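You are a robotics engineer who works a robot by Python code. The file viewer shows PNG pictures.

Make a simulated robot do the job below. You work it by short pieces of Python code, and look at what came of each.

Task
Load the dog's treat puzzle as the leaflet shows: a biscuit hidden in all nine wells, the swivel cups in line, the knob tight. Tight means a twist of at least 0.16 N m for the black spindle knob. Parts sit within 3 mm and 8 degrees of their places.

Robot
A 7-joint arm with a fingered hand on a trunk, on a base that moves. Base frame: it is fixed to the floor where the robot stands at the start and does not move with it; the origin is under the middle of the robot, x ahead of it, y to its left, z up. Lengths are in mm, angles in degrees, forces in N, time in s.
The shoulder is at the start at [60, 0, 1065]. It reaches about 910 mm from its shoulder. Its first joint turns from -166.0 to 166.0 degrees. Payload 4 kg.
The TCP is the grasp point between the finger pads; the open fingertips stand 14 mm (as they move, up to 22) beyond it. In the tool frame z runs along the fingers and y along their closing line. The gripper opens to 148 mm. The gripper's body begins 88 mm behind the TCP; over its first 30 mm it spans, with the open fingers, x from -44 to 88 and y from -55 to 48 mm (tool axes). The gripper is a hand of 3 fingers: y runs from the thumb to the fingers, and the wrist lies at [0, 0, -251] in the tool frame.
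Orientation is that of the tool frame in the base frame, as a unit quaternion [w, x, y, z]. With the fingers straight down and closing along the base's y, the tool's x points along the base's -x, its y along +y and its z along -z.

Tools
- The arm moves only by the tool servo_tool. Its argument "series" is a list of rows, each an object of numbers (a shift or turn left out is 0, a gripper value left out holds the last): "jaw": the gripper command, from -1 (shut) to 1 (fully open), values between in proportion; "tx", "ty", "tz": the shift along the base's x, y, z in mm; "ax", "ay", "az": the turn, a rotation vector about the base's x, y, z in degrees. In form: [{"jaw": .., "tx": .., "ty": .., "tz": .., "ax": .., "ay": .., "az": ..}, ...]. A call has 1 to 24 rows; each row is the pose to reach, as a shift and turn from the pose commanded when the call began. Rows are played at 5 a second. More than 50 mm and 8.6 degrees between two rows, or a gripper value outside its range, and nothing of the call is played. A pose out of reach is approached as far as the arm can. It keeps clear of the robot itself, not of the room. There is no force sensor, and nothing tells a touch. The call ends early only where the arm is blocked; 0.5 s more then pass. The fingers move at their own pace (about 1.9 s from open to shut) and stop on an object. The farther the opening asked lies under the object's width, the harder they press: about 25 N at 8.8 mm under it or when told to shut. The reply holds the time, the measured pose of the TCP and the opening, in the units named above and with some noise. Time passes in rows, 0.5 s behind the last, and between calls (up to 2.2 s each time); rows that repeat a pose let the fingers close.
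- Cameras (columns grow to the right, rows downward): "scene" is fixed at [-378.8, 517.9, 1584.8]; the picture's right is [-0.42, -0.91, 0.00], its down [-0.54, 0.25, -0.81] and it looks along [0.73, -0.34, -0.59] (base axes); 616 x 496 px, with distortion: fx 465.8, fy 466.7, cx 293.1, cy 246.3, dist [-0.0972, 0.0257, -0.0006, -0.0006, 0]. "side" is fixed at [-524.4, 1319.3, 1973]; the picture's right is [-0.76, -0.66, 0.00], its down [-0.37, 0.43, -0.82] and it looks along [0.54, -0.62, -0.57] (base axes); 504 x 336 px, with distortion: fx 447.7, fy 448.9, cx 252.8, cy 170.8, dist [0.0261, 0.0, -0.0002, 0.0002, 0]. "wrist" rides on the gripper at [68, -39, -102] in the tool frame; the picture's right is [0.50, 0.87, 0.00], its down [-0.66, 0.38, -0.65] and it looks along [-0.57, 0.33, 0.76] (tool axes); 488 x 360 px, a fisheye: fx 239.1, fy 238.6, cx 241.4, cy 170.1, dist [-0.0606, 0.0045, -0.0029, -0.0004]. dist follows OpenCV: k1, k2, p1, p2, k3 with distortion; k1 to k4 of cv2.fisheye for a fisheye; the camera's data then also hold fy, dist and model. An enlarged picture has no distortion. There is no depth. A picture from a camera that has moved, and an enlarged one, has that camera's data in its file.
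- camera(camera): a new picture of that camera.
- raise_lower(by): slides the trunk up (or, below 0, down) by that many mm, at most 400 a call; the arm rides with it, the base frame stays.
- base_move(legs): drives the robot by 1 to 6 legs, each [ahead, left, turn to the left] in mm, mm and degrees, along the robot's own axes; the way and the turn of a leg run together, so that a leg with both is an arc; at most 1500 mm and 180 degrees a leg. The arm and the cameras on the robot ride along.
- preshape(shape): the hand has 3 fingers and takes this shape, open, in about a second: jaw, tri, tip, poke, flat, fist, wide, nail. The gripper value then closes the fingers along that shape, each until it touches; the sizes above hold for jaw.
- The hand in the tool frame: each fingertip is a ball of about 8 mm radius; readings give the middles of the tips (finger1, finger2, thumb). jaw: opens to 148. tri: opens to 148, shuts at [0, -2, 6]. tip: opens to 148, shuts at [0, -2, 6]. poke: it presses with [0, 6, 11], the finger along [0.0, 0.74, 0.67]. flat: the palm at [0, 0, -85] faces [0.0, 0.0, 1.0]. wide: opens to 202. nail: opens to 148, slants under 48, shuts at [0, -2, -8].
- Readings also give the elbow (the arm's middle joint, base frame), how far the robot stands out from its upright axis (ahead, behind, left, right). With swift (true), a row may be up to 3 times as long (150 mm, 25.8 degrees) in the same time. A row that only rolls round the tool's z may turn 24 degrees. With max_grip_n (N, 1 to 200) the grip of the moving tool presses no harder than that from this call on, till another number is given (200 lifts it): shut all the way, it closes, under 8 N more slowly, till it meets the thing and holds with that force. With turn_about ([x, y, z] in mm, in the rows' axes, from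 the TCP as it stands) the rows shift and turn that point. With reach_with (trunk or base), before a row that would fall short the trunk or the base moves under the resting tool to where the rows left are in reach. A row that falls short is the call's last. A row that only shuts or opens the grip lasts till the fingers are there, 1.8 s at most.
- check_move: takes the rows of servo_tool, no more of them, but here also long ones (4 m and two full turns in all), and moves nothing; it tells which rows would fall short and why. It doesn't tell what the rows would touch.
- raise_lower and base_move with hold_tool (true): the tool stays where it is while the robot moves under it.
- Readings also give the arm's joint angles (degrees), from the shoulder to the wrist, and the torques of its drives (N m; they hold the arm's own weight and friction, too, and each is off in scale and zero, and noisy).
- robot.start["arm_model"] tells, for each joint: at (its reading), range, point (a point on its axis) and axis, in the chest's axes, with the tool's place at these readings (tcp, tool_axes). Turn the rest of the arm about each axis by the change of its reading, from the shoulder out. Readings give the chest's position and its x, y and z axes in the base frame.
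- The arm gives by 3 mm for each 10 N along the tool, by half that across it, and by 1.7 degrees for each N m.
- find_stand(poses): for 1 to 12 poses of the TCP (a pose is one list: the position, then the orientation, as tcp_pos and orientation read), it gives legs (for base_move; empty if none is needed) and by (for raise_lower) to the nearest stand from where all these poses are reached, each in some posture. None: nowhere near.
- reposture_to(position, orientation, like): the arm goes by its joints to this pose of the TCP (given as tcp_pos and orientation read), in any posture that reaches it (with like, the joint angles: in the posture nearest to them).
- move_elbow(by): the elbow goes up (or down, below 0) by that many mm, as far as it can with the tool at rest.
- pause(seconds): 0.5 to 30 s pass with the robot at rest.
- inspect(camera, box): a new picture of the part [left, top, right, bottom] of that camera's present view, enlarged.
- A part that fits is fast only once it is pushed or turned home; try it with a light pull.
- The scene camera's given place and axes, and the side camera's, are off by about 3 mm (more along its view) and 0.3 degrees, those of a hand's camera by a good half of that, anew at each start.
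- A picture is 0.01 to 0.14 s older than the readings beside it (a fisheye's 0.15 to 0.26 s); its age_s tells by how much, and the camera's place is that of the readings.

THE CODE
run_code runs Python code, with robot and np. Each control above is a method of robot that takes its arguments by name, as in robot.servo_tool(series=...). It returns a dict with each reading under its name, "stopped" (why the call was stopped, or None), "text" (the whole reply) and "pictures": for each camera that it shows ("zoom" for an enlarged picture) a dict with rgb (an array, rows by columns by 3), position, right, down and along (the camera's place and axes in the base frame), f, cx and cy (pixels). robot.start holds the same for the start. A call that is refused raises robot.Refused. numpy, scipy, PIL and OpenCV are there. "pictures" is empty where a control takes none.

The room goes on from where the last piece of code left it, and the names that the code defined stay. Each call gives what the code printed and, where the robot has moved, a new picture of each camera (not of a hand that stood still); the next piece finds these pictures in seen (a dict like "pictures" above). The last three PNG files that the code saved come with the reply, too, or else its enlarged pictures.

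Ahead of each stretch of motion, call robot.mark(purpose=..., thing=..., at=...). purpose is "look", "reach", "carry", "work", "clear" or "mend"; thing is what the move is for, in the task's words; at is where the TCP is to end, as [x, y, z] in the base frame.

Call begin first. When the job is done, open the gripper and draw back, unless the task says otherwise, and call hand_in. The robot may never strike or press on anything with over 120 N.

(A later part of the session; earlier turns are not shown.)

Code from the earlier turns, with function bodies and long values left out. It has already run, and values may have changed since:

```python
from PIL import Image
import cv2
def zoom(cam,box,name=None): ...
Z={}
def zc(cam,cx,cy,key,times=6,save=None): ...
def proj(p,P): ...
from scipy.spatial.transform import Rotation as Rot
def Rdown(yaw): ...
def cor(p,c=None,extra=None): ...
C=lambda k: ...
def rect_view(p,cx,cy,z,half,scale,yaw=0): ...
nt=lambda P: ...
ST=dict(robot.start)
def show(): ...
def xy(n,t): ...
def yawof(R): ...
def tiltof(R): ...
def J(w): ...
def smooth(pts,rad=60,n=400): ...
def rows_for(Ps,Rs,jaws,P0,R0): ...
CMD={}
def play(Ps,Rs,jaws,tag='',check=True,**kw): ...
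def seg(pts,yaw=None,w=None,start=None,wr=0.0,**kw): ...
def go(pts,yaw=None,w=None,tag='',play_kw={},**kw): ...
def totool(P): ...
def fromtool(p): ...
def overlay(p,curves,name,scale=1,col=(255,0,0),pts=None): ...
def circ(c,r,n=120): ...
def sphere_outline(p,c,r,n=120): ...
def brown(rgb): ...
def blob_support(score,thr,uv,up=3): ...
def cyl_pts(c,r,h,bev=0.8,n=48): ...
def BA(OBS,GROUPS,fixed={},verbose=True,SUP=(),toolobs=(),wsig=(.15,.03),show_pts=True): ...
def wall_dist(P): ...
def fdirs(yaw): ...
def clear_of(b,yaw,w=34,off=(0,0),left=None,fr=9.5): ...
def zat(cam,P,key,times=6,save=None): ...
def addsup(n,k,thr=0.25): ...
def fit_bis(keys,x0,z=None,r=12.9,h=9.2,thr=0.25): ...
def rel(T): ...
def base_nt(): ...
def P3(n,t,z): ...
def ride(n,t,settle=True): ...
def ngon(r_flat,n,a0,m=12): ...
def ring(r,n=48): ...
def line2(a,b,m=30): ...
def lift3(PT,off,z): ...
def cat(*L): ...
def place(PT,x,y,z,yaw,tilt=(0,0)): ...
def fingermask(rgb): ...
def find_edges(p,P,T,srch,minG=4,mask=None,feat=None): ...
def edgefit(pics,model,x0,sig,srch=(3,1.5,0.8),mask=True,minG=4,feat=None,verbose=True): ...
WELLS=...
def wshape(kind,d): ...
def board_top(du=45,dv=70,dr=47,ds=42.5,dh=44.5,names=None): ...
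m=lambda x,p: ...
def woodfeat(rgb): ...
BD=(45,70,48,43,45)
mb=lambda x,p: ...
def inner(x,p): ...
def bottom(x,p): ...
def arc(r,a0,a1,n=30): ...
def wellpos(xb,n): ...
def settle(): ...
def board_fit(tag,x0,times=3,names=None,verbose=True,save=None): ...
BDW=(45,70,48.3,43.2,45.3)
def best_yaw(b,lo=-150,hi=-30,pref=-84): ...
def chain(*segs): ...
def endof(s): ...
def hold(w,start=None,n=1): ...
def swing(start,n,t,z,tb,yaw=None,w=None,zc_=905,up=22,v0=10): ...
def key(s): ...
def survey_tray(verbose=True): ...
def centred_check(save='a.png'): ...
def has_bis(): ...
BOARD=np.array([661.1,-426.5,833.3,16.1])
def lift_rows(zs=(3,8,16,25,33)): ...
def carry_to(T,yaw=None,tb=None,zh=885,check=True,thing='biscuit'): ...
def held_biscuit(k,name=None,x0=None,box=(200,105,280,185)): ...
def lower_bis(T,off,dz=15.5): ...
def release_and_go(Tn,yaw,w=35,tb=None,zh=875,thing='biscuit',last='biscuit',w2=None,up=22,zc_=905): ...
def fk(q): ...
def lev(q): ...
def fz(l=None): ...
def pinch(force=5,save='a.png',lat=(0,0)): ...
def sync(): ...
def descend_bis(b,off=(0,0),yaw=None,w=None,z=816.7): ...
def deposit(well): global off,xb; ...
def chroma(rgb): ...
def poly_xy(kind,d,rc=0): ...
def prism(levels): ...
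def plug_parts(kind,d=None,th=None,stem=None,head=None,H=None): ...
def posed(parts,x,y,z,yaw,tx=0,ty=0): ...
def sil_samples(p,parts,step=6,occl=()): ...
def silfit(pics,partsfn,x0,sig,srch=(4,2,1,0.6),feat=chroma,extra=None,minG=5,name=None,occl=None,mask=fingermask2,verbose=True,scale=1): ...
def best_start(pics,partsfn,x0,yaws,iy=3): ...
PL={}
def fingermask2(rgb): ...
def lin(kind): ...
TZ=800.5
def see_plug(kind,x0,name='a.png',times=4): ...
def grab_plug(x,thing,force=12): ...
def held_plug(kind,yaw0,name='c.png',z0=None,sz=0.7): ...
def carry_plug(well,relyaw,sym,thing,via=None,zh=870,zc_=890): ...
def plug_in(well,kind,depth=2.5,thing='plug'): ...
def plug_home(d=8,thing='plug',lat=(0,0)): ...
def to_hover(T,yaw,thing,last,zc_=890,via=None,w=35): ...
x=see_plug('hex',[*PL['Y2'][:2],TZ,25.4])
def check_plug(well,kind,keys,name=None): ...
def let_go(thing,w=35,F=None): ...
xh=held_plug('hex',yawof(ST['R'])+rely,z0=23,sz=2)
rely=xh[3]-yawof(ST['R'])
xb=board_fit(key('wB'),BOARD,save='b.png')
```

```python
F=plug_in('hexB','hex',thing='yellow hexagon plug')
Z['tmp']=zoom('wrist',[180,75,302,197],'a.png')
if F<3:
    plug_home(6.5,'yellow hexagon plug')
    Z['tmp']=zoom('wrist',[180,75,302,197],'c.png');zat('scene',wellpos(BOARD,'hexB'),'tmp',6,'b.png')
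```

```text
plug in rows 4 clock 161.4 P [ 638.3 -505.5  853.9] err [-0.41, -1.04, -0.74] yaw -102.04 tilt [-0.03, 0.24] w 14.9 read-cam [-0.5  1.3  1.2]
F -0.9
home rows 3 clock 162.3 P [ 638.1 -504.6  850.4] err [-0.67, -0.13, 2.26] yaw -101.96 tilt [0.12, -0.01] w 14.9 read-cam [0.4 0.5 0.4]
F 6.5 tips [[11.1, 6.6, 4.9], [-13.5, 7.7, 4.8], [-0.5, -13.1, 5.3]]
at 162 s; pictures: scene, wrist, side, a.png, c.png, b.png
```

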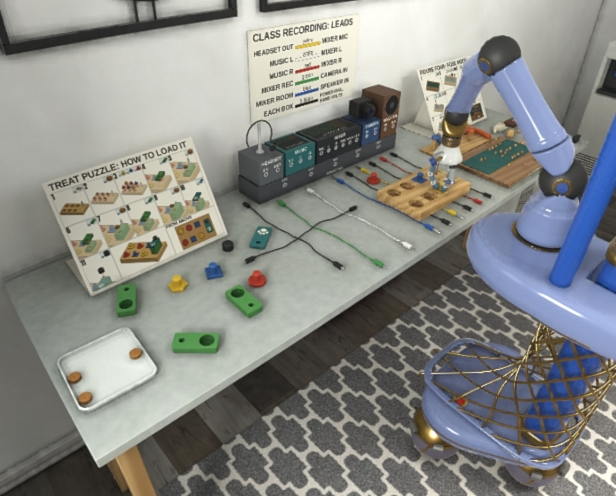

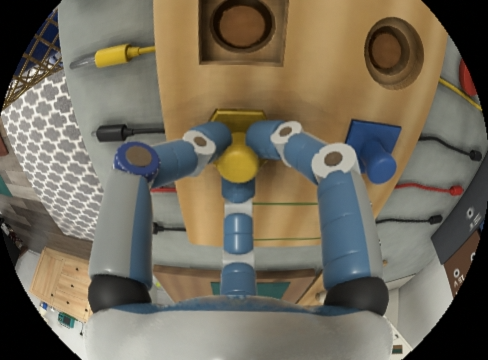

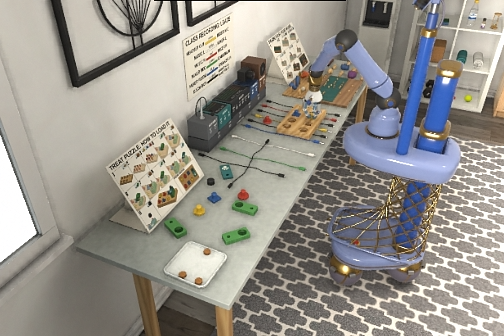

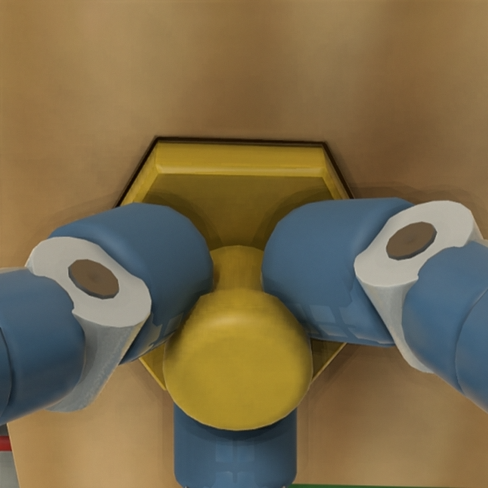

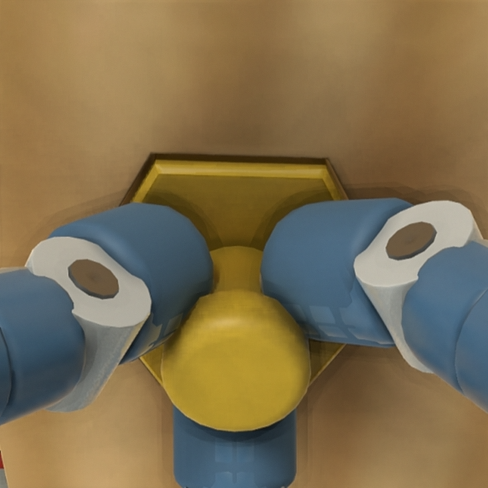

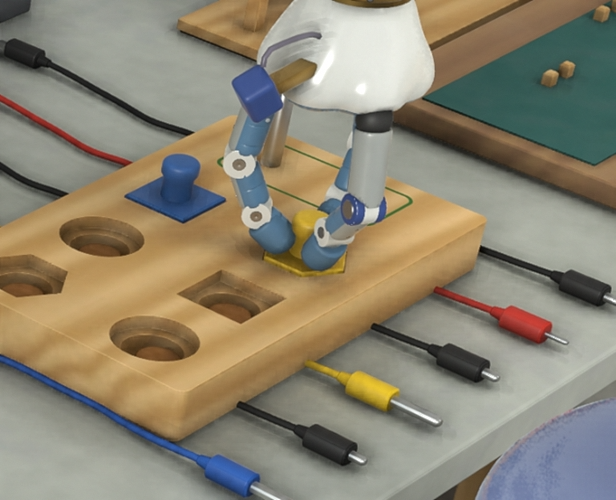

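```python
to_hover(np.r_[PL['R2'][:2]+[1,-1],872],-102,'red round plug','yellow hexagon plug',zc_=892)
zat('scene',wellpos(BOARD,'sqA'),'sS',6,'b.png');zat('side',wellpos(BOARD,'sqA'),'dS',6)
check_plug('hexB','hex',['sS','dS'])
x=see_plug('round',[*PL['R2'][:2],TZ,0])
assert np.hypot(*(x[:2]-ST['P'][:2]))<8
grab_plug(x,'red round plug')
carry_plug('roundA',0,None,'red round plug',zh=868,zc_=885)
xh=held_plug('round',0,z0=23.5,sz=2)
FILLED=['sqA','hexB']
xb=board_fit(key('wB'),BOARD,names=[n for n in WELLS if n not in FILLED]);print('miss',xh[:3]-wellpos(xb,'roundA'))
```

```text
release rows 3 clock 163.4 P [ 638.9 -506.   851.2] err [0.16, -1.6, 1.16] yaw -101.94 tilt [-0.09, 0.16] w 37.3 read-cam [-0.4  2.  -0.6]
hover rows 11 clock 166.1 P [ 828.6 -362.   870.4] err [1.09, -0.75, -1.57] yaw -102.07 tilt [-0.14, -0.1] w 33.7 read-cam [-0.9  1.4  0.6]
hexB offset [ 0.2  0.2 -6.9] yaw -0.6
sil [829.49, -360.74, 799.83, 0.0] sd [0.04, 0.07, 0.18] n 94 inl 94 med 0.17
grab rows 7 clock 168.9 P [ 828.2 -361.3  828.1] err [-0.23, -1.31, 0.27] yaw -102.01 tilt [-0.11, -0.05] w 15.2 read-cam [ 0.3  1.5 -1. ]
tips [[12.4, 7.0, 5.0], [-13.7, 8.2, 5.4], [0.5, -13.1, 5.0]] r [14.2 16.  13.1] F 0.1
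carry rows 9 clock 171.0 P [ 703.6 -416.   868.2] err [-0.78, -2.0, 0.24] yaw -102.10 tilt [-0.05, -0.16] w 15.3 read-cam [0.6 1.8 0.7]
settled P [ 703.5 -415.3  868. ] err [-0.88, -1.27, 0.04] yaw -102.17 tilt [-0.02, -0.04] w 15.3 tips [[12.4, 7.0, 5.0], [-13.7, 8.2, 5.4], [0.4, -12.3, 5.2]] tq [-0.09, -12.08, -3.87, -4.57, 0.01, -0.09, -0.06]
sil [703.75, -416.47, 845.32, 0.0, -0.34, 0.45] sd [0.07, 0.15, 0.28, 0.38, 0.44] n 54 inl 53 med 0.17
held plug tool [-1.1  0.5 22.7] rel yaw 102.17 tilt [-0.3  0.4]
fit [660.5, -427.24, 832.33, 16.02, 0.17, 0.04] sd [0.05, 0.04, 0.13, 0.04, 0.12, 0.09] n 196 inl 196 med 0.23
miss [-0.  -1.7 13. ]
at 172 s; pictures: scene, wrist, side, b.png, a.png, c.png
```

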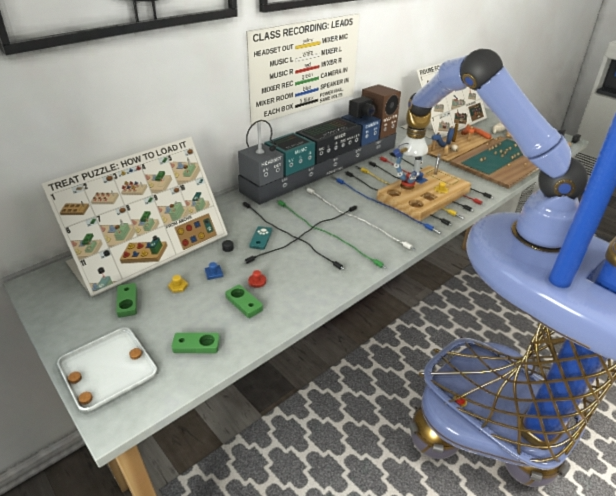

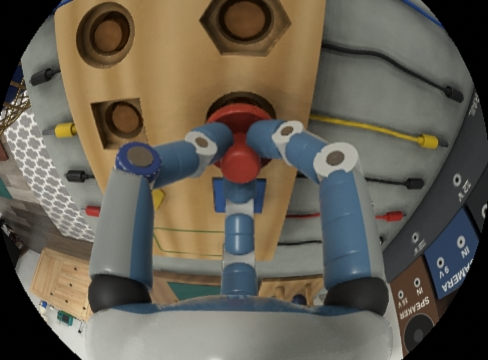

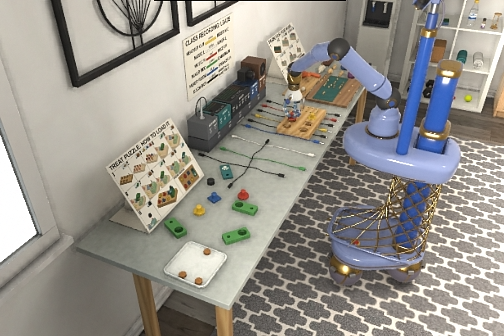

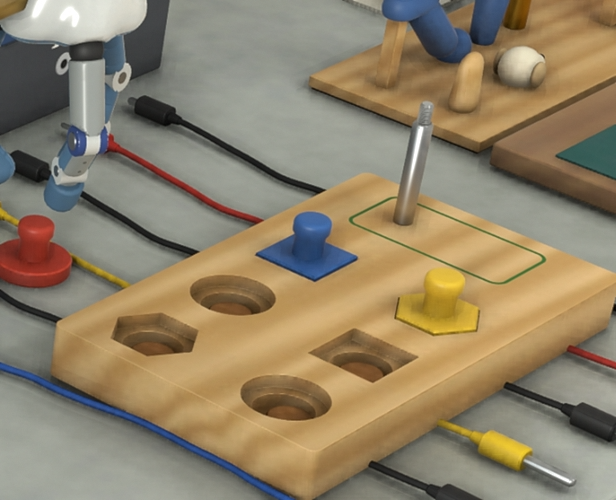

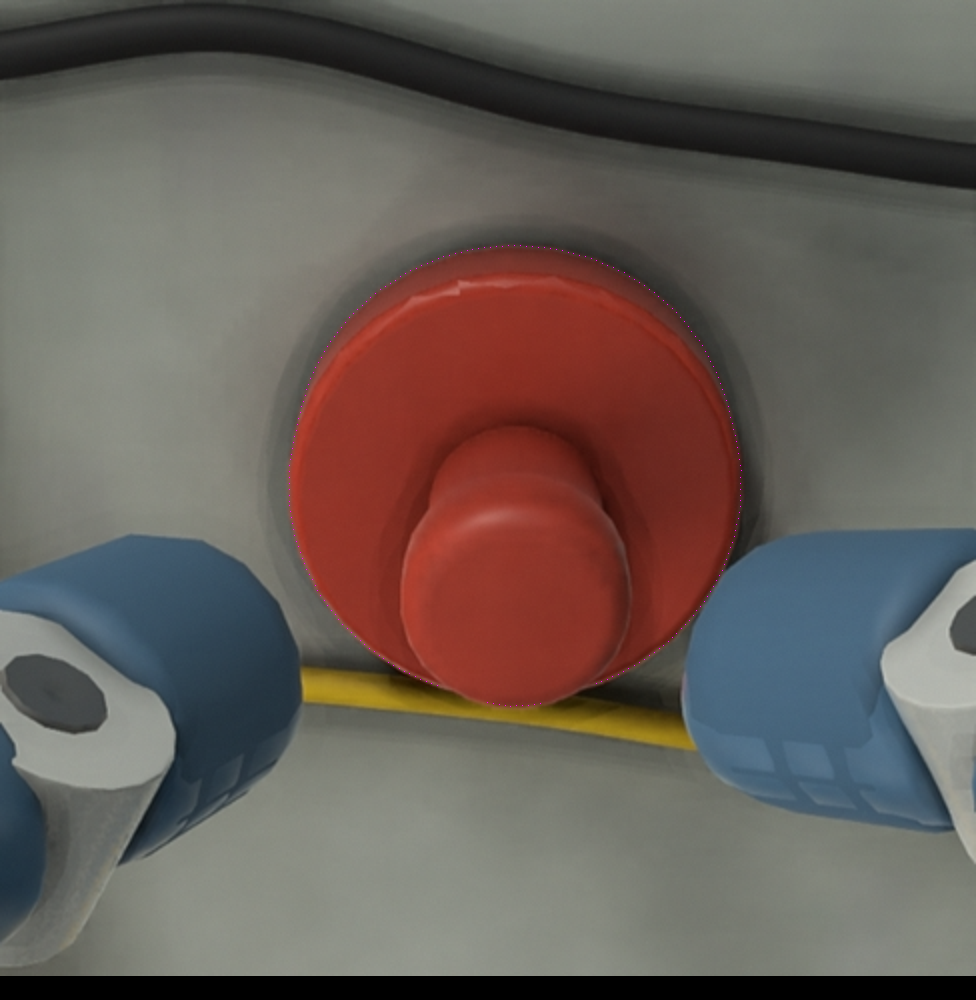

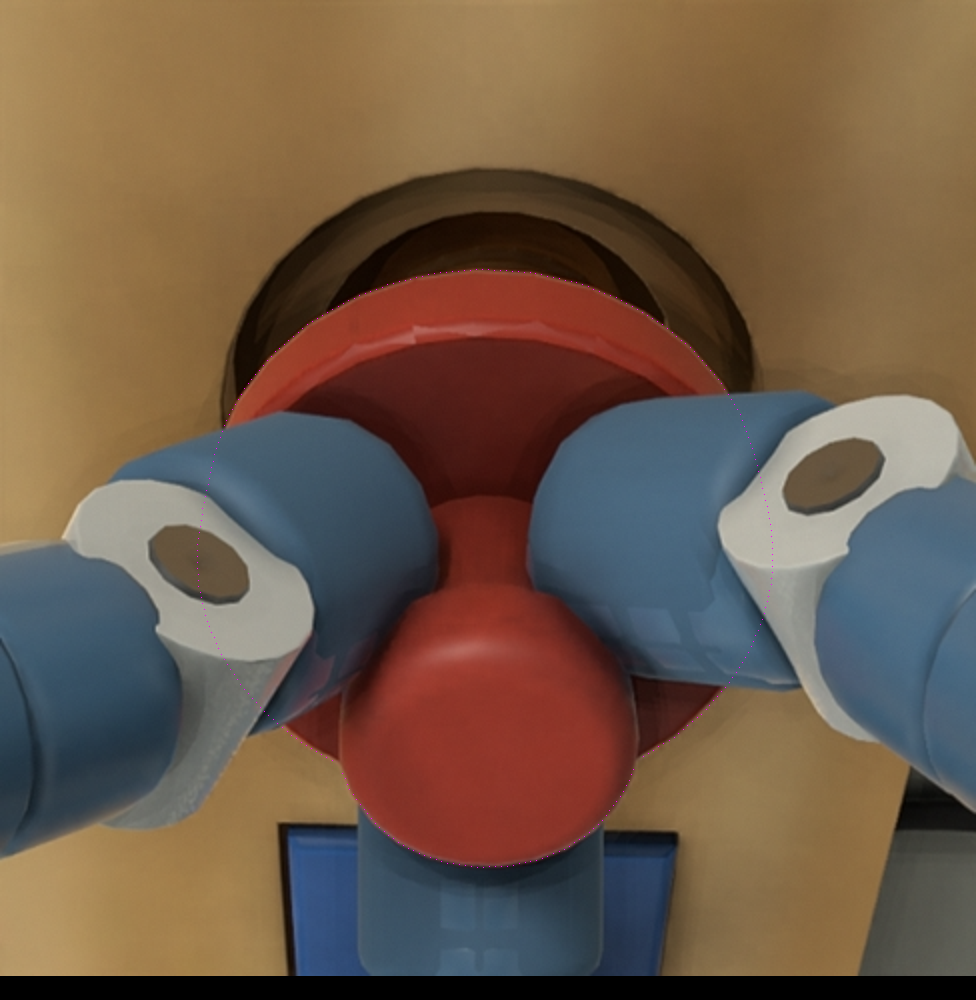

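```python
def rrect(u0,u1,v0,v1,rc,m=24):
    L=[line2((u0+rc,v0),(u1-rc,v0),m),line2((u1,v0+rc),(u1,v1-rc),m),line2((u1-rc,v1),(u0+rc,v1),m),line2((u0,v1-rc),(u0,v0+rc),m)]
    return np.vstack([l[0] for l in L]),np.vstack([l[1] for l in L])
def greenfeat(rgb): return np.clip(rgb[...,1].astype(np.float32)-rgb[...,0],-35,20)*3
def gl(x,w=None):
    w=x[4] if w is None else w
    return cat(lift3(rrect(x[0]-w,x[1]+w,x[2]-w,x[3]+w,8),(0,0),0),lift3(rrect(x[0]+w,x[1]-w,x[2]+w,x[3]-w,8),(0,0),0))
def centre_line_fit(p,xb_,x0=(-51,55,-176,-125)):
    """green outline: ridge positions in the board frame from a rectified view"""
    c=wellpos(xb_,'roundA')*0+Rot.from_euler('z',xb_[3],degrees=True).apply([2,-150,0])+xb_[:3]
    a=rect_view(p,c[0],c[1],c[2],70,6,xb_[3]);g=np.clip(a[...,1].astype(float)-a[...,0]+12,0,None)*(a[...,1]>a[...,2]+8)
    ax_=-(np.arange(840)-419.5)/6;out=[]
    for axis,rng,c0_,ctr in [(1,(-165,-135),-51,2),(1,(-165,-135),55,2),(0,(-40,44),-176,-150),(0,(-40,44),-125,-150)]:
        if axis==1: sel=(ax_-150>rng[0])&(ax_-150<rng[1]);prof=g[:,sel].mean(1)
        else: sel=(ax_+2>rng[0])&(ax_+2<rng[1]);prof=g[sel].mean(0)
        w=prof*(np.abs(ax_+ctr-c0_)<4);w=np.clip(w-0.3*w.max(),0,None);out.append((w*(ax_+ctr)).sum()/w.sum() if w.sum()>0 else np.nan)
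    return np.round(out,2),a
ps=[C('sA_board'),C('dA_board'),C('sS')]
for p in ps:
    xs=edgefit([p],lambda x,p: place(board_top(*BD,names=None if p is not ps[2] else ['hexA','roundA','roundB','sqB']),*x[:4]),BOARD,[5,5,3,2],feat=woodfeat,verbose=False);print(xs,centre_line_fit(p,xs)[0])
    xo=edgefit([p],lambda x,p: place(cat(lift3(line2((x[0],-170),(x[0],90)),(0,0),0),lift3(line2((-80,x[1]),(80,x[1])),(0,0),0)),*xs),[90,-190],[2,2],feat=chroma,mask=None)
o,a=centre_line_fit(C('wA_3'),np.array([661.3,-426.91,832.87,16.05]));print(o);Image.fromarray(a).save('b.png')
F=plug_in('roundA','round',thing='red round plug')
if F<3:
    plug_home(6.5,'red round plug')
Z['tmp']=zoom('wrist',[180,75,302,197],'c.png')
```

```text
[ 661.5 -426.3  831.9   16.1] [ -48.1   58.3 -177.5 -126. ]
fit [90.09, -190.83] sd [0.26, 0.24] n 41 inl 40 med 0.08
[ 660.8 -426.6  832.5   16.1] [ -48.2   52.4 -177.3 -126.2]
fit [90.82, -190.94] sd [0.38, 0.45] n 33 inl 32 med 0.10
[ 660.5 -425.4  832.8   16.1] [ -48.    58.3 -177.2 -125.8]
fit [90.2, -190.56] sd [0.22, 0.24] n 47 inl 45 med 0.10
[   nan   58.  -177.  -125.6]
plug in rows 4 clock 172.8 P [ 704.1 -413.1  852.6] err [-0.21, -0.73, 0.04] yaw -102.00 tilt [-0.11, -0.02] w 15.6 read-cam [ 0.7  0.8 -0.6]
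F -0.5
home rows 3 clock 173.5 P [ 704.  -412.8  850.7] err [-0.38, -0.39, 4.73] yaw -102.03 tilt [0.02, -0.16] w 16.3 read-cam [-0.6  0.1 -0.4]
F 11.4 tips [[12.1, 5.3, 5.9], [-14.3, 7.0, 4.6], [-0.6, -13.3, 5.1]]
at 174 s; pictures: scene, wrist, side, b.png, c.png
```

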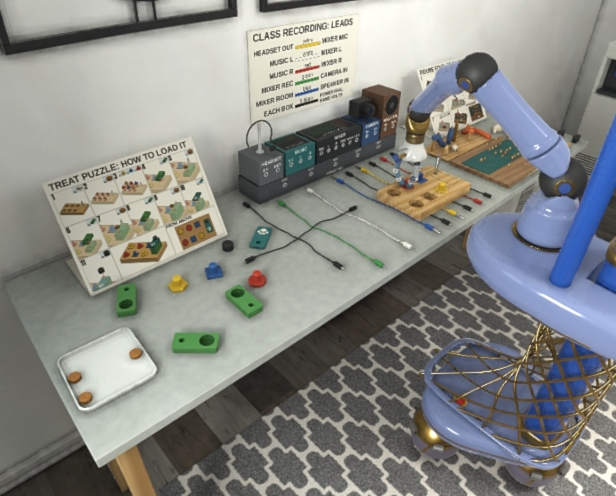

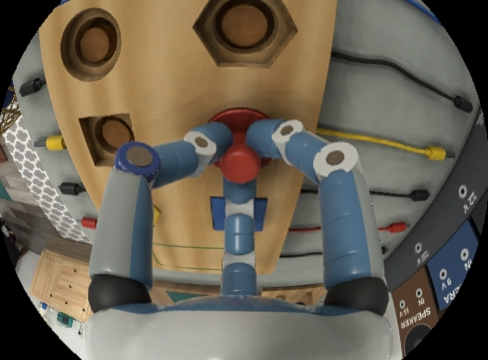

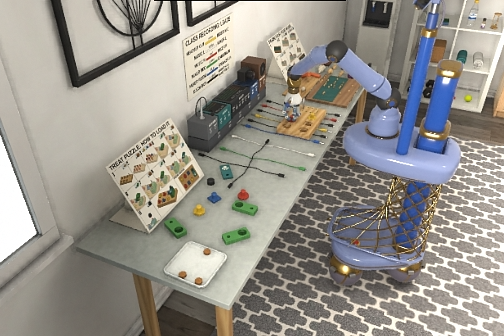

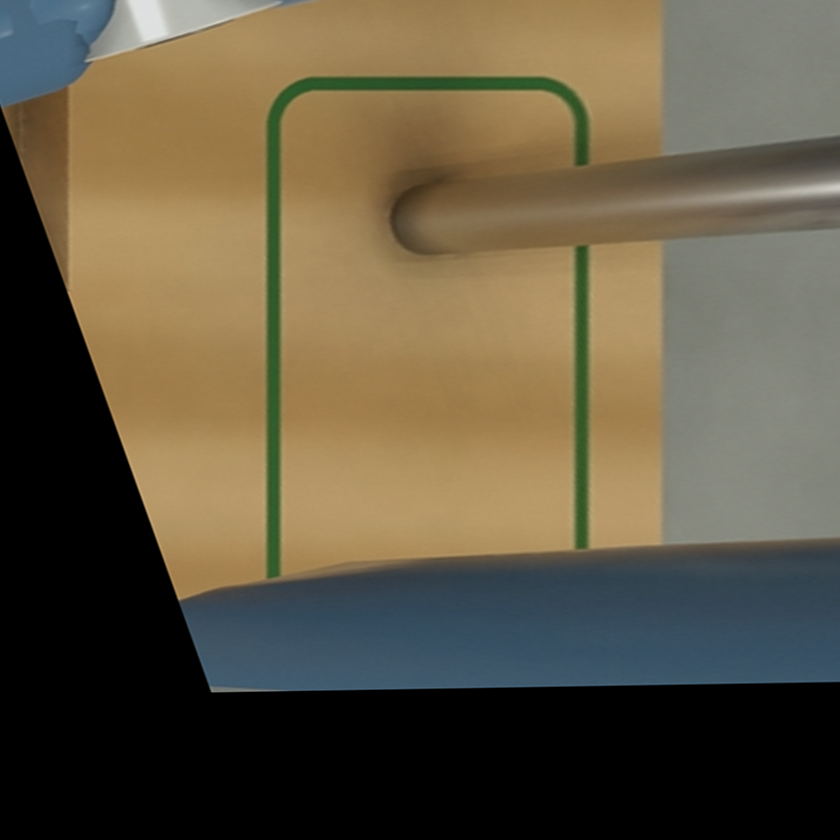

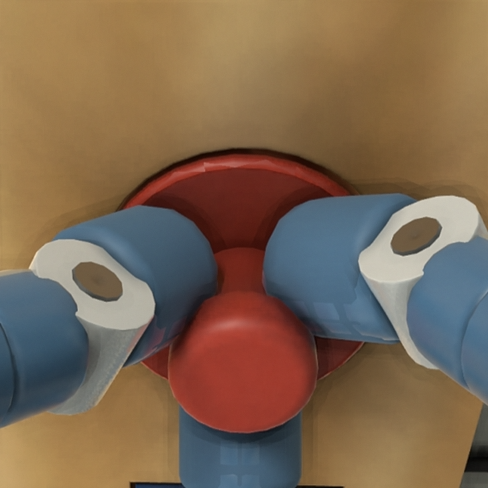

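```python
FILLED.append('roundA');NB=40
def leave_and_ride(Tn,yaw,tb,thing,last,zh=872,w=35,w2=None,zc_=905,up=28):
    tn=nt(Tn);H=let_go(last,w);S=swing(endof(H),tn[0],tn[1],zh,tb,yaw=yaw,up=up,zc_=zc_)
    if w2 is not None: S=(S[0],S[1],[J(w2) if i>=4 else None for i in range(len(S[0]))])
    robot.mark(purpose='clear',thing=last,at=[float(a) for a in S[0][-1]])
    play(*chain(H,S),tag='release+swing')
    robot.mark(purpose='reach',thing=thing,at=[float(Tn[0]),float(Tn[1]),float(zh)])
    ride(NB,tb)
bn,bt=base_nt();print(bn,bt,nt(CMD['P']))
leave_and_ride(PL['R1'],-96,-85,'red round plug','red round plug',zh=882)
x=see_plug('round',[*PL['R1'][:2],TZ,0]);show()
zat('side',wellpos(BOARD,'sqA'),'dS',6,'b.png')
for nm,T,yw in [('Y1',[*PL['Y1'][:2],828],-96),('Y1 up',[*PL['Y1'][:2],897],-96),('hexA',[*wellpos(BOARD,'hexA')[:2],845],-96),('hexA up',[*wellpos(BOARD,'hexA')[:2],897],-96),('sqB',[*wellpos(BOARD,'sqB')[:2],897],-96)]:
    print(nm,robot.check_move(series=rows_for([np.array(T)],[Rdown(yw)],[None],ST['P'],ST['R']))['text'][:90])
```

```text
24.55555275522165 -555.4476346415435 [ 558.2 -595.4]
release+swing rows 11 clock 176.2 P [ 607.5 -244.7  881.2] err [0.13, -1.94, -0.82] yaw -96.17 tilt [-0.06, -0.19] w 34.6 read-cam [-0.8  1.6  0.7]
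base n,t,h [ 42.7 -89.5] 16.4 clock 179.8
after ride P [484.2 218.7 887.6] nt [526.3  72.1] err [-2.78, 1.52, 5.58] yaw -95.02 cmd -94.90 tilt [-0.15, -0.16] read-cam [-1.2  0.  -1.6] w 34.6
sil [488.55, 213.03, 802.84, 0.0] sd [0.05, 0.09, 0.21] n 87 inl 87 med 0.15
t 180.3 tcp [483.0, 218.7, 886.0] w 34.6 tips [[21.8, 12.9, 5.7], [-22.1, 13.1, 6.1], [-0.8, -25.4, 6.1]] 
 j [-55.4, 38.7, -45.7, 105.2, 34.8, 51.0, 14.7] tq [-0.08, -11.06, -3.49, -4.94, 0.05, -0.05, -0.06] 
 base [66.4, -73.8, 16.4] chest [65.7, -73.2, 1069.4] elbow [219.2, 154.1, 1311.8]
Y1 every row is in reach
fingertips at the last pose, as now bent (base frame): [[567.0, 426.
Y1 up every row is in reach
fingertips at the last pose, as now bent (base frame): [[567.0, 426.
hexA every row is in reach
fingertips at the last pose, as now bent (base frame): [[699.0, -326
hexA up every row is in reach
fingertips at the last pose, as now bent (base frame): [[699.0, -326
sqB every row is in reach
fingertips at the last pose, as now bent (base frame): [[632.0, -418
at 180 s; pictures: scene, wrist, side, a.png, b.png
```

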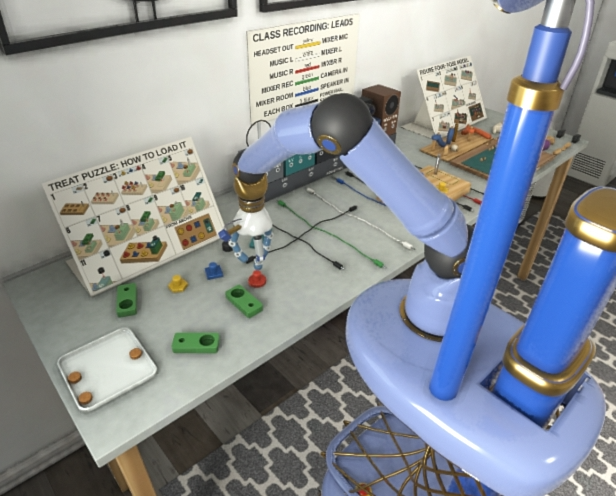

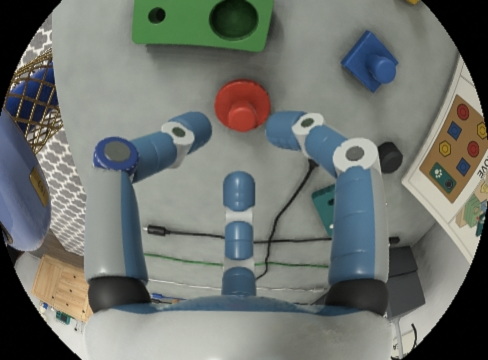

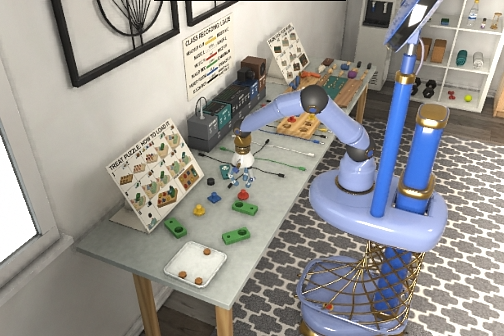

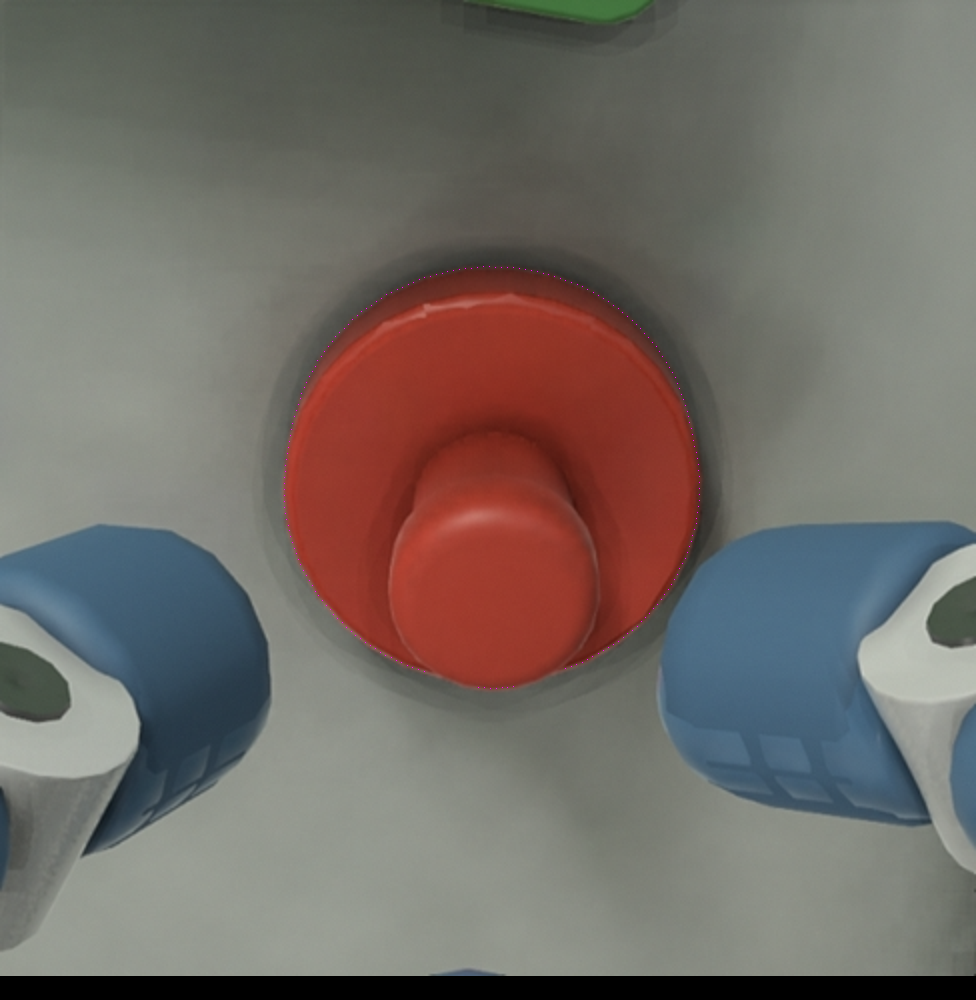

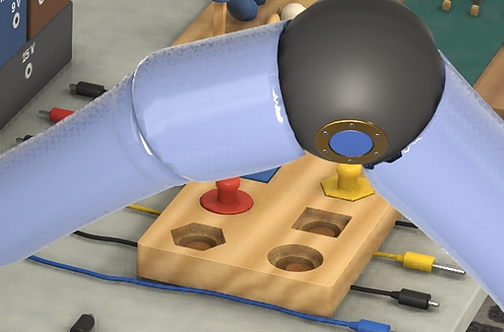

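```python
def woodiness(rgb):
    f=rgb.astype(np.float32);return np.clip(f[...,0]-f[...,2],0,70)*2
def board_fit2(x0,names,save=None,green=True,verbose=True):
    wp=cor(ST['wp'])
    G={'wells':board_top(*BDW,names=names) if names else None,
       'out':cat(lift3(line2((90.2,-180),(90.2,95),60),(0,0),0),lift3(line2((-90.2,-180),(-90.2,95),60),(0,0),0),lift3(line2((-80,-190.6),(80,-190.6),30),(0,0),0)),
       'green':gl([-48.1,58.2,-177.2,-125.8],1.15) if green else None}
    G={k:v for k,v in G.items() if v is not None}
    camb=Rot.from_euler('z',-x0[3],degrees=True).apply(wp['position']-np.array(x0[:3]))
    P,T=G['out'];keep=np.where(np.abs(P[:,0])>90,camb[0]*np.sign(P[:,0])<88,camb[1]>-188);G['out']=(P[keep],T[keep])
    pics=[];cells={}
    for g,PT in G.items():
        uv=proj(wp,place(PT,*x0[:4])[0]);ok=(uv[:,0]>35)&(uv[:,0]<455)&(uv[:,1]>3)&(uv[:,1]<290)
        cu=((uv[:,0]-30)//108).astype(int);cv_=(uv[:,1]//98).astype(int)
        for c in set(zip(cu[ok],cv_[ok])):
            m=ok&(cu==c[0])&(cv_==c[1])
            if m.sum()<4: continue
            if c not in cells:
                k=key('wB');Z[k]=zoom('wrist',[max(30+108*c[0]-8,0),max(98*c[1]-8,0),min(30+108*(c[0]+1)+8,488),98*(c[1]+1)+8]);cells[c]=k
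            p=dict(C(cells[c]));p['PT']=(PT[0][m],PT[1][m]);p['g']=g
            p['_sm']=cv2.GaussianBlur({'wells':woodfeat,'out':woodiness,'green':greenfeat}[g](p['rgb']).astype(np.float32),(0,0),0.9);pics.append(p)
    mb=lambda x,p: place(p['PT'],*x[:4],tilt=x[4:6])
    x=edgefit(pics,mb,[*x0[:4],0,0],[5,5,3,2,0.05,0.05],srch=(4,2,1,0.6),verbose=verbose,minG=6)
    if save: overlay(wp,[place(PT,*x[:4],tilt=x[4:6])[0] for PT in G.values()],save,2)
    return x
zc('wrist',205,30,'wC3',3)
sync();grab_plug(x,'red round plug')
carry_plug('roundB',0,None,'red round plug',zh=868,zc_=893)
xh=held_plug('round',0,z0=23.5,sz=2)
OPEN=lambda: [n for n in WELLS if n not in FILLED]
xb1=board_fit(key('wB'),BOARD,names=OPEN());xb=board_fit2(xb1,OPEN(),save='b.png',green=False);print('miss',xh[:3]-wellpos(xb1,'roundB'),xh[:3]-wellpos(xb,'roundB'))
```

```text
grab rows 8 clock 182.9 P [487.8 211.9 828.6] err [-0.8, -1.16, 0.81] yaw -94.89 tilt [-0.07, -0.22] w 14.0 read-cam [-0.4  1.2 -1.2]
tips [[12.0, 7.1, 6.1], [-11.3, 6.9, 6.4], [-0.2, -14.5, 5.8]] r [13.9 13.2 14.5] F -0.4
carry rows 19 clock 187.1 P [ 596.6 -373.1  867.9] err [-1.82, -1.37, -0.05] yaw -95.01 tilt [0.1, -0.12] w 15.4 read-cam [ 1.3  1.  -0.2]
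settled P [ 596.7 -373.   868.2] err [-1.75, -1.29, 0.16] yaw -95.03 tilt [0.04, -0.18] w 15.4 tips [[12.6, 6.7, 5.0], [-12.5, 6.1, 5.1], [0.0, -15.4, 4.5]] tq [-0.19, -15.85, -4.27, -4.87, -0.01, -0.09, -0.05]
sil [594.64, -372.58, 845.04, 0.0, 0.23, 1.02] sd [0.07, 0.09, 0.2, 0.33, 0.33] n 58 inl 58 med 0.23
held plug tool [ 0.2 -2.2 23.1] rel yaw 95.03 tilt [0.2 1. ]
fit [660.32, -428.25, 833.24, 16.02, 0.0, -0.0] sd [0.07, 0.1, 0.13, 0.08, 0.05, 0.05] n 79 inl 77 med 0.12
fit [660.63, -428.43, 832.92, 16.04, 0.01, 0.01] sd [0.05, 0.11, 0.08, 0.03, 0.03, 0.04] n 137 inl 133 med 0.19
miss [-3.1  0.8 11.8] [-3.4  1.  12.1]
at 188 s; pictures: scene, wrist, side, c.png, b.png
```

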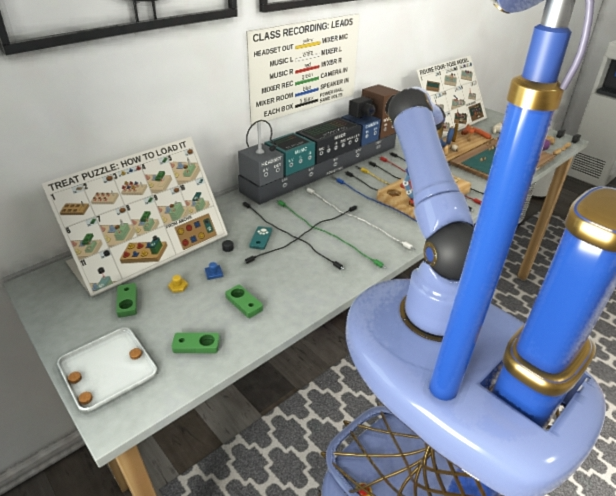

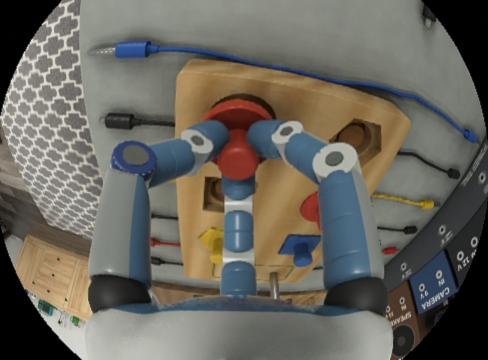

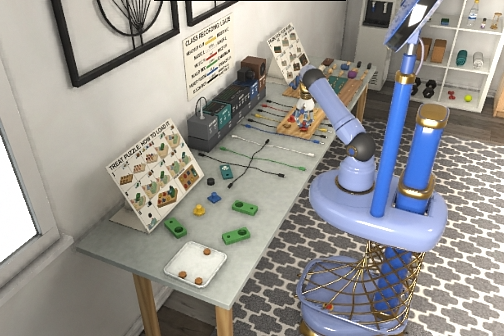

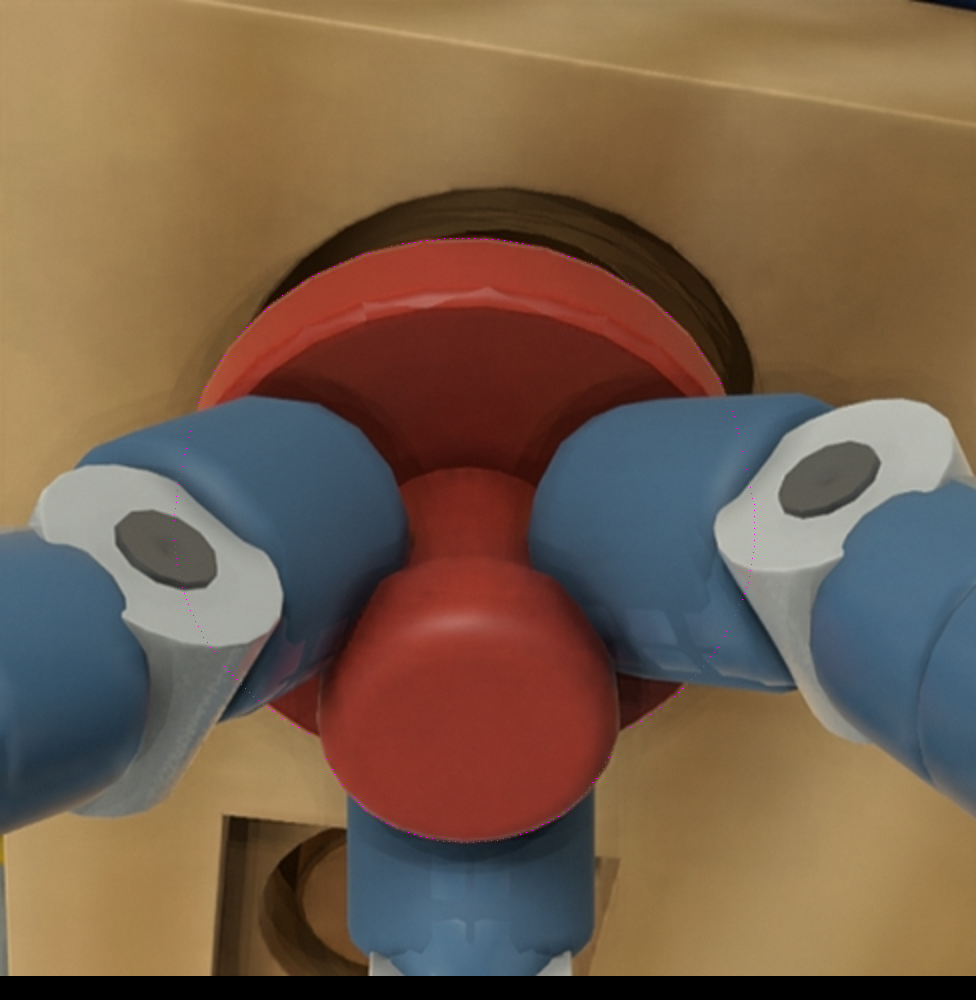

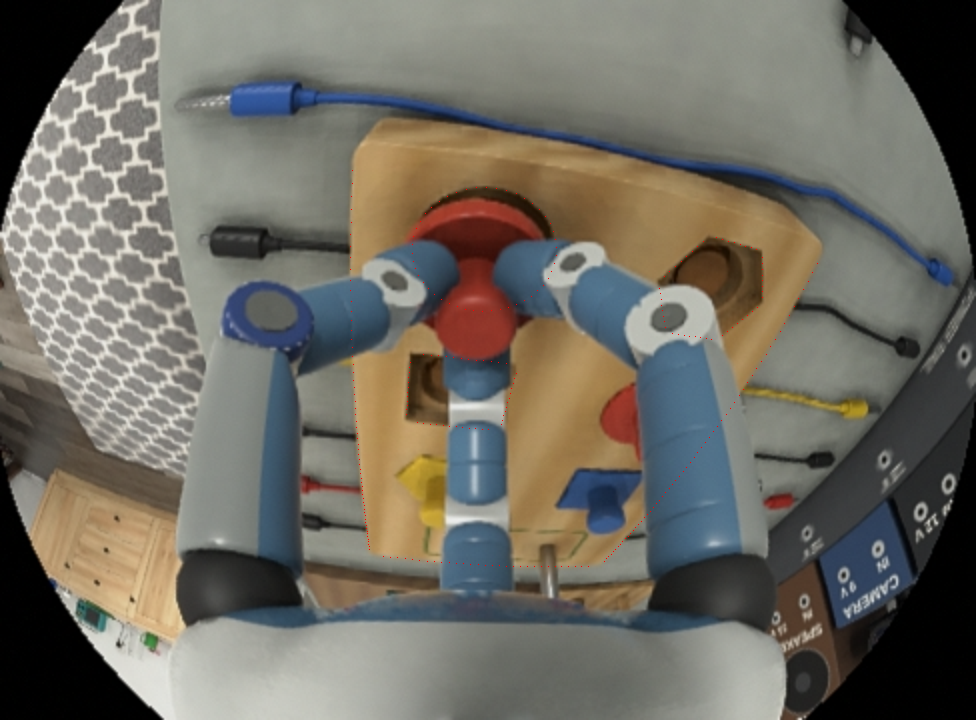

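```python
xb=(xb+xb1)/2
F=plug_in('roundB','round',thing='red round plug')
assert F<3
plug_home(6.3,'red round plug');Z['tmp']=zoom('wrist',[180,75,302,197],'b.png')
assert ST['P'][2]<852.5
FILLED.append('roundB')
to_hover(np.r_[PL['B1'][:2],872],-118,'blue square plug','red round plug',zc_=892)
x=see_plug('sq',[*PL['B1'][:2],TZ,84])
assert np.hypot(*(x[:2]-ST['P'][:2]))<8
rely=x[3]-yawof(ST['R'])-2
grab_plug(x,'blue square plug')
carry_plug('sqB',rely,90,'blue square plug',via=xy(520,-480),zh=868,zc_=897)
xh=held_plug('sq',yawof(ST['R'])+rely,z0=23.5,sz=2)
xb1=board_fit(key('wB'),BOARD,names=OPEN());xb=board_fit2(xb1,OPEN(),green=True);print('miss',xh[:3]-wellpos(xb1,'sqB'),xh[:3]-wellpos(xb,'sqB'),(xh[3]-xb[3]+45)%90-45)
```

```text
plug in rows 4 clock 188.8 P [ 601.2 -372.   857.1] err [-0.46, 0.65, 3.54] yaw -95.04 tilt [-0.34, -0.27] w 15.8 read-cam [-1.5 -0.   0.2]
F 9.3
Traceback (most recent call last):
  File "code69", line 3, in <module>
    assert F<3
           ^^^
AssertionError
at 189 s; pictures: scene, wrist, side
```

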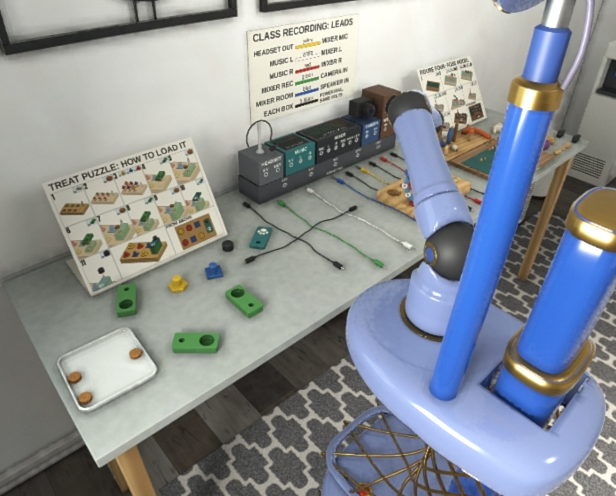

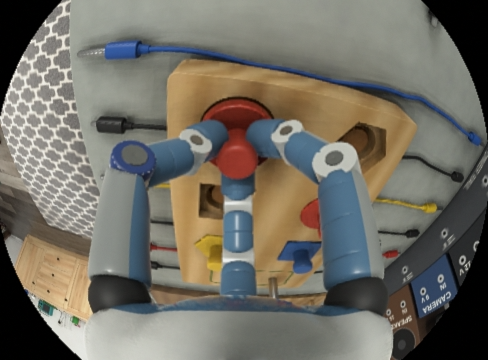

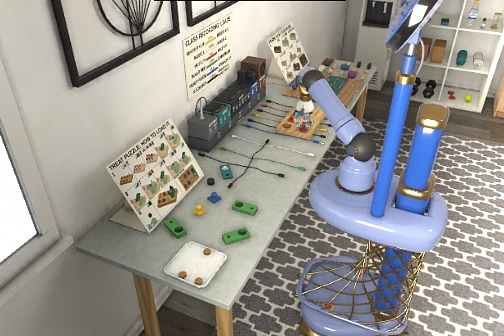

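```python
xh=held_plug('round',0,z0=23.2,sz=1)
xb1=board_fit(key('wB'),xb,names=OPEN());xb=board_fit2(xb1,OPEN(),green=False);print('miss',np.round(xh[:3]-wellpos(xb1,'roundB'),2).tolist(),np.round(xh[:3]-wellpos(xb,'roundB'),2).tolist());show()
zat('side',wellpos(BOARD,'roundB'),'dS',6,'b.png');
```

```text
sil [599.06, -372.11, 834.31, 0.0, -2.83, -0.21] sd [0.06, 0.09, 0.15, 0.26, 0.23] n 65 inl 64 med 0.22
held plug tool [-0.2 -2.3 22.8] rel yaw 95.04 tilt [-2.8 -0.2]
fit [661.59, -425.87, 832.84, 16.11, -0.02, 0.01] sd [0.06, 0.1, 0.12, 0.08, 0.06, 0.05] n 79 inl 77 med 0.19
fit [661.87, -426.0, 832.59, 16.08, -0.07, 0.05] sd [0.05, 0.11, 0.07, 0.02, 0.04, 0.07] n 143 inl 139 med 0.27
miss [0.13, -1.0, 1.47] [-0.18, -0.91, 1.72]
t 188.8 tcp [599.7, -372.0, 857.3] w 15.8 tips [[12.2, 5.6, 5.1], [-11.8, 6.7, 4.6], [0.0, -15.4, 4.5]] 
 j [27.1, 57.2, -41.0, 73.4, 38.3, 62.5, -50.5] tq [0.02, -10.89, -2.73, -2.4, -0.03, -0.51, -0.04] 
 base [66.4, -73.9, 16.4] chest [64.3, -74.1, 1070.0] elbow [408.6, -136.5, 1224.5]
at 189 s; pictures: c.png, b.png
```

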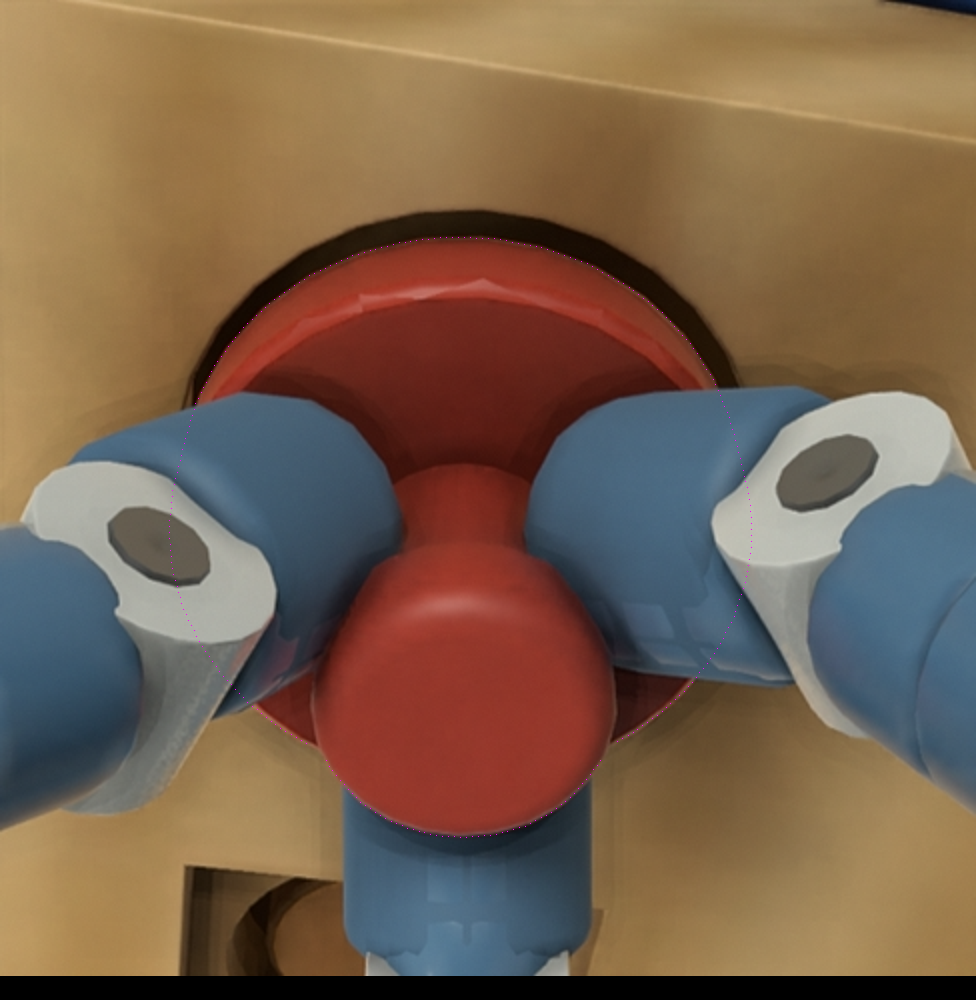

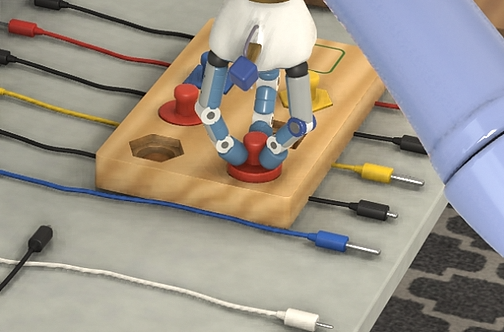

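```python
P,R=CMD['P'],CMD['R']
robot.mark(purpose='mend',thing='red round plug',at=[float(a) for a in P+[0,1.2,-0.5]])
play([P+[0,0.6,2.6],P+[0,1.25,2.8],P+[0,1.25,1.2],P+[0,1.25,-0.5]],[R]*4,[None]*4,tag='nudge');print('F',round(fz(),1))
xh=held_plug('round',0,z0=23.2,sz=1)
xb1=board_fit(key('wB'),xb,names=OPEN());xb=board_fit2(xb1,OPEN(),green=False);print('miss',np.round(xh[:3]-wellpos(xb1,'roundB'),2).tolist(),np.round(xh[:3]-wellpos(xb,'roundB'),2).tolist())
```

```text
nudge rows 4 clock 190.0 P [ 601.2 -371.7  857. ] err [-0.47, -0.32, 3.92] yaw -95.07 tilt [-0.34, -0.23] w 15.9 read-cam [-1.6 -0.1  0.1]
F 8.3
sil [599.13, -372.27, 833.95, 0.0, -3.6, -0.47] sd [0.09, 0.12, 0.18, 0.29, 0.27] n 45 inl 42 med 0.41
held plug tool [-0.6 -2.2 23. ] rel yaw 95.07 tilt [-3.6 -0.5]
fit [661.62, -425.86, 833.06, 16.09, -0.02, 0.01] sd [0.06, 0.1, 0.12, 0.08, 0.06, 0.05] n 79 inl 76 med 0.14
fit [661.93, -426.02, 832.76, 16.1, -0.06, 0.05] sd [0.05, 0.12, 0.08, 0.03, 0.03, 0.06] n 139 inl 135 med 0.26
miss [0.15, -1.2, 0.88] [-0.15, -1.03, 1.19]
at 190 s; pictures: scene, wrist, side, c.png
```

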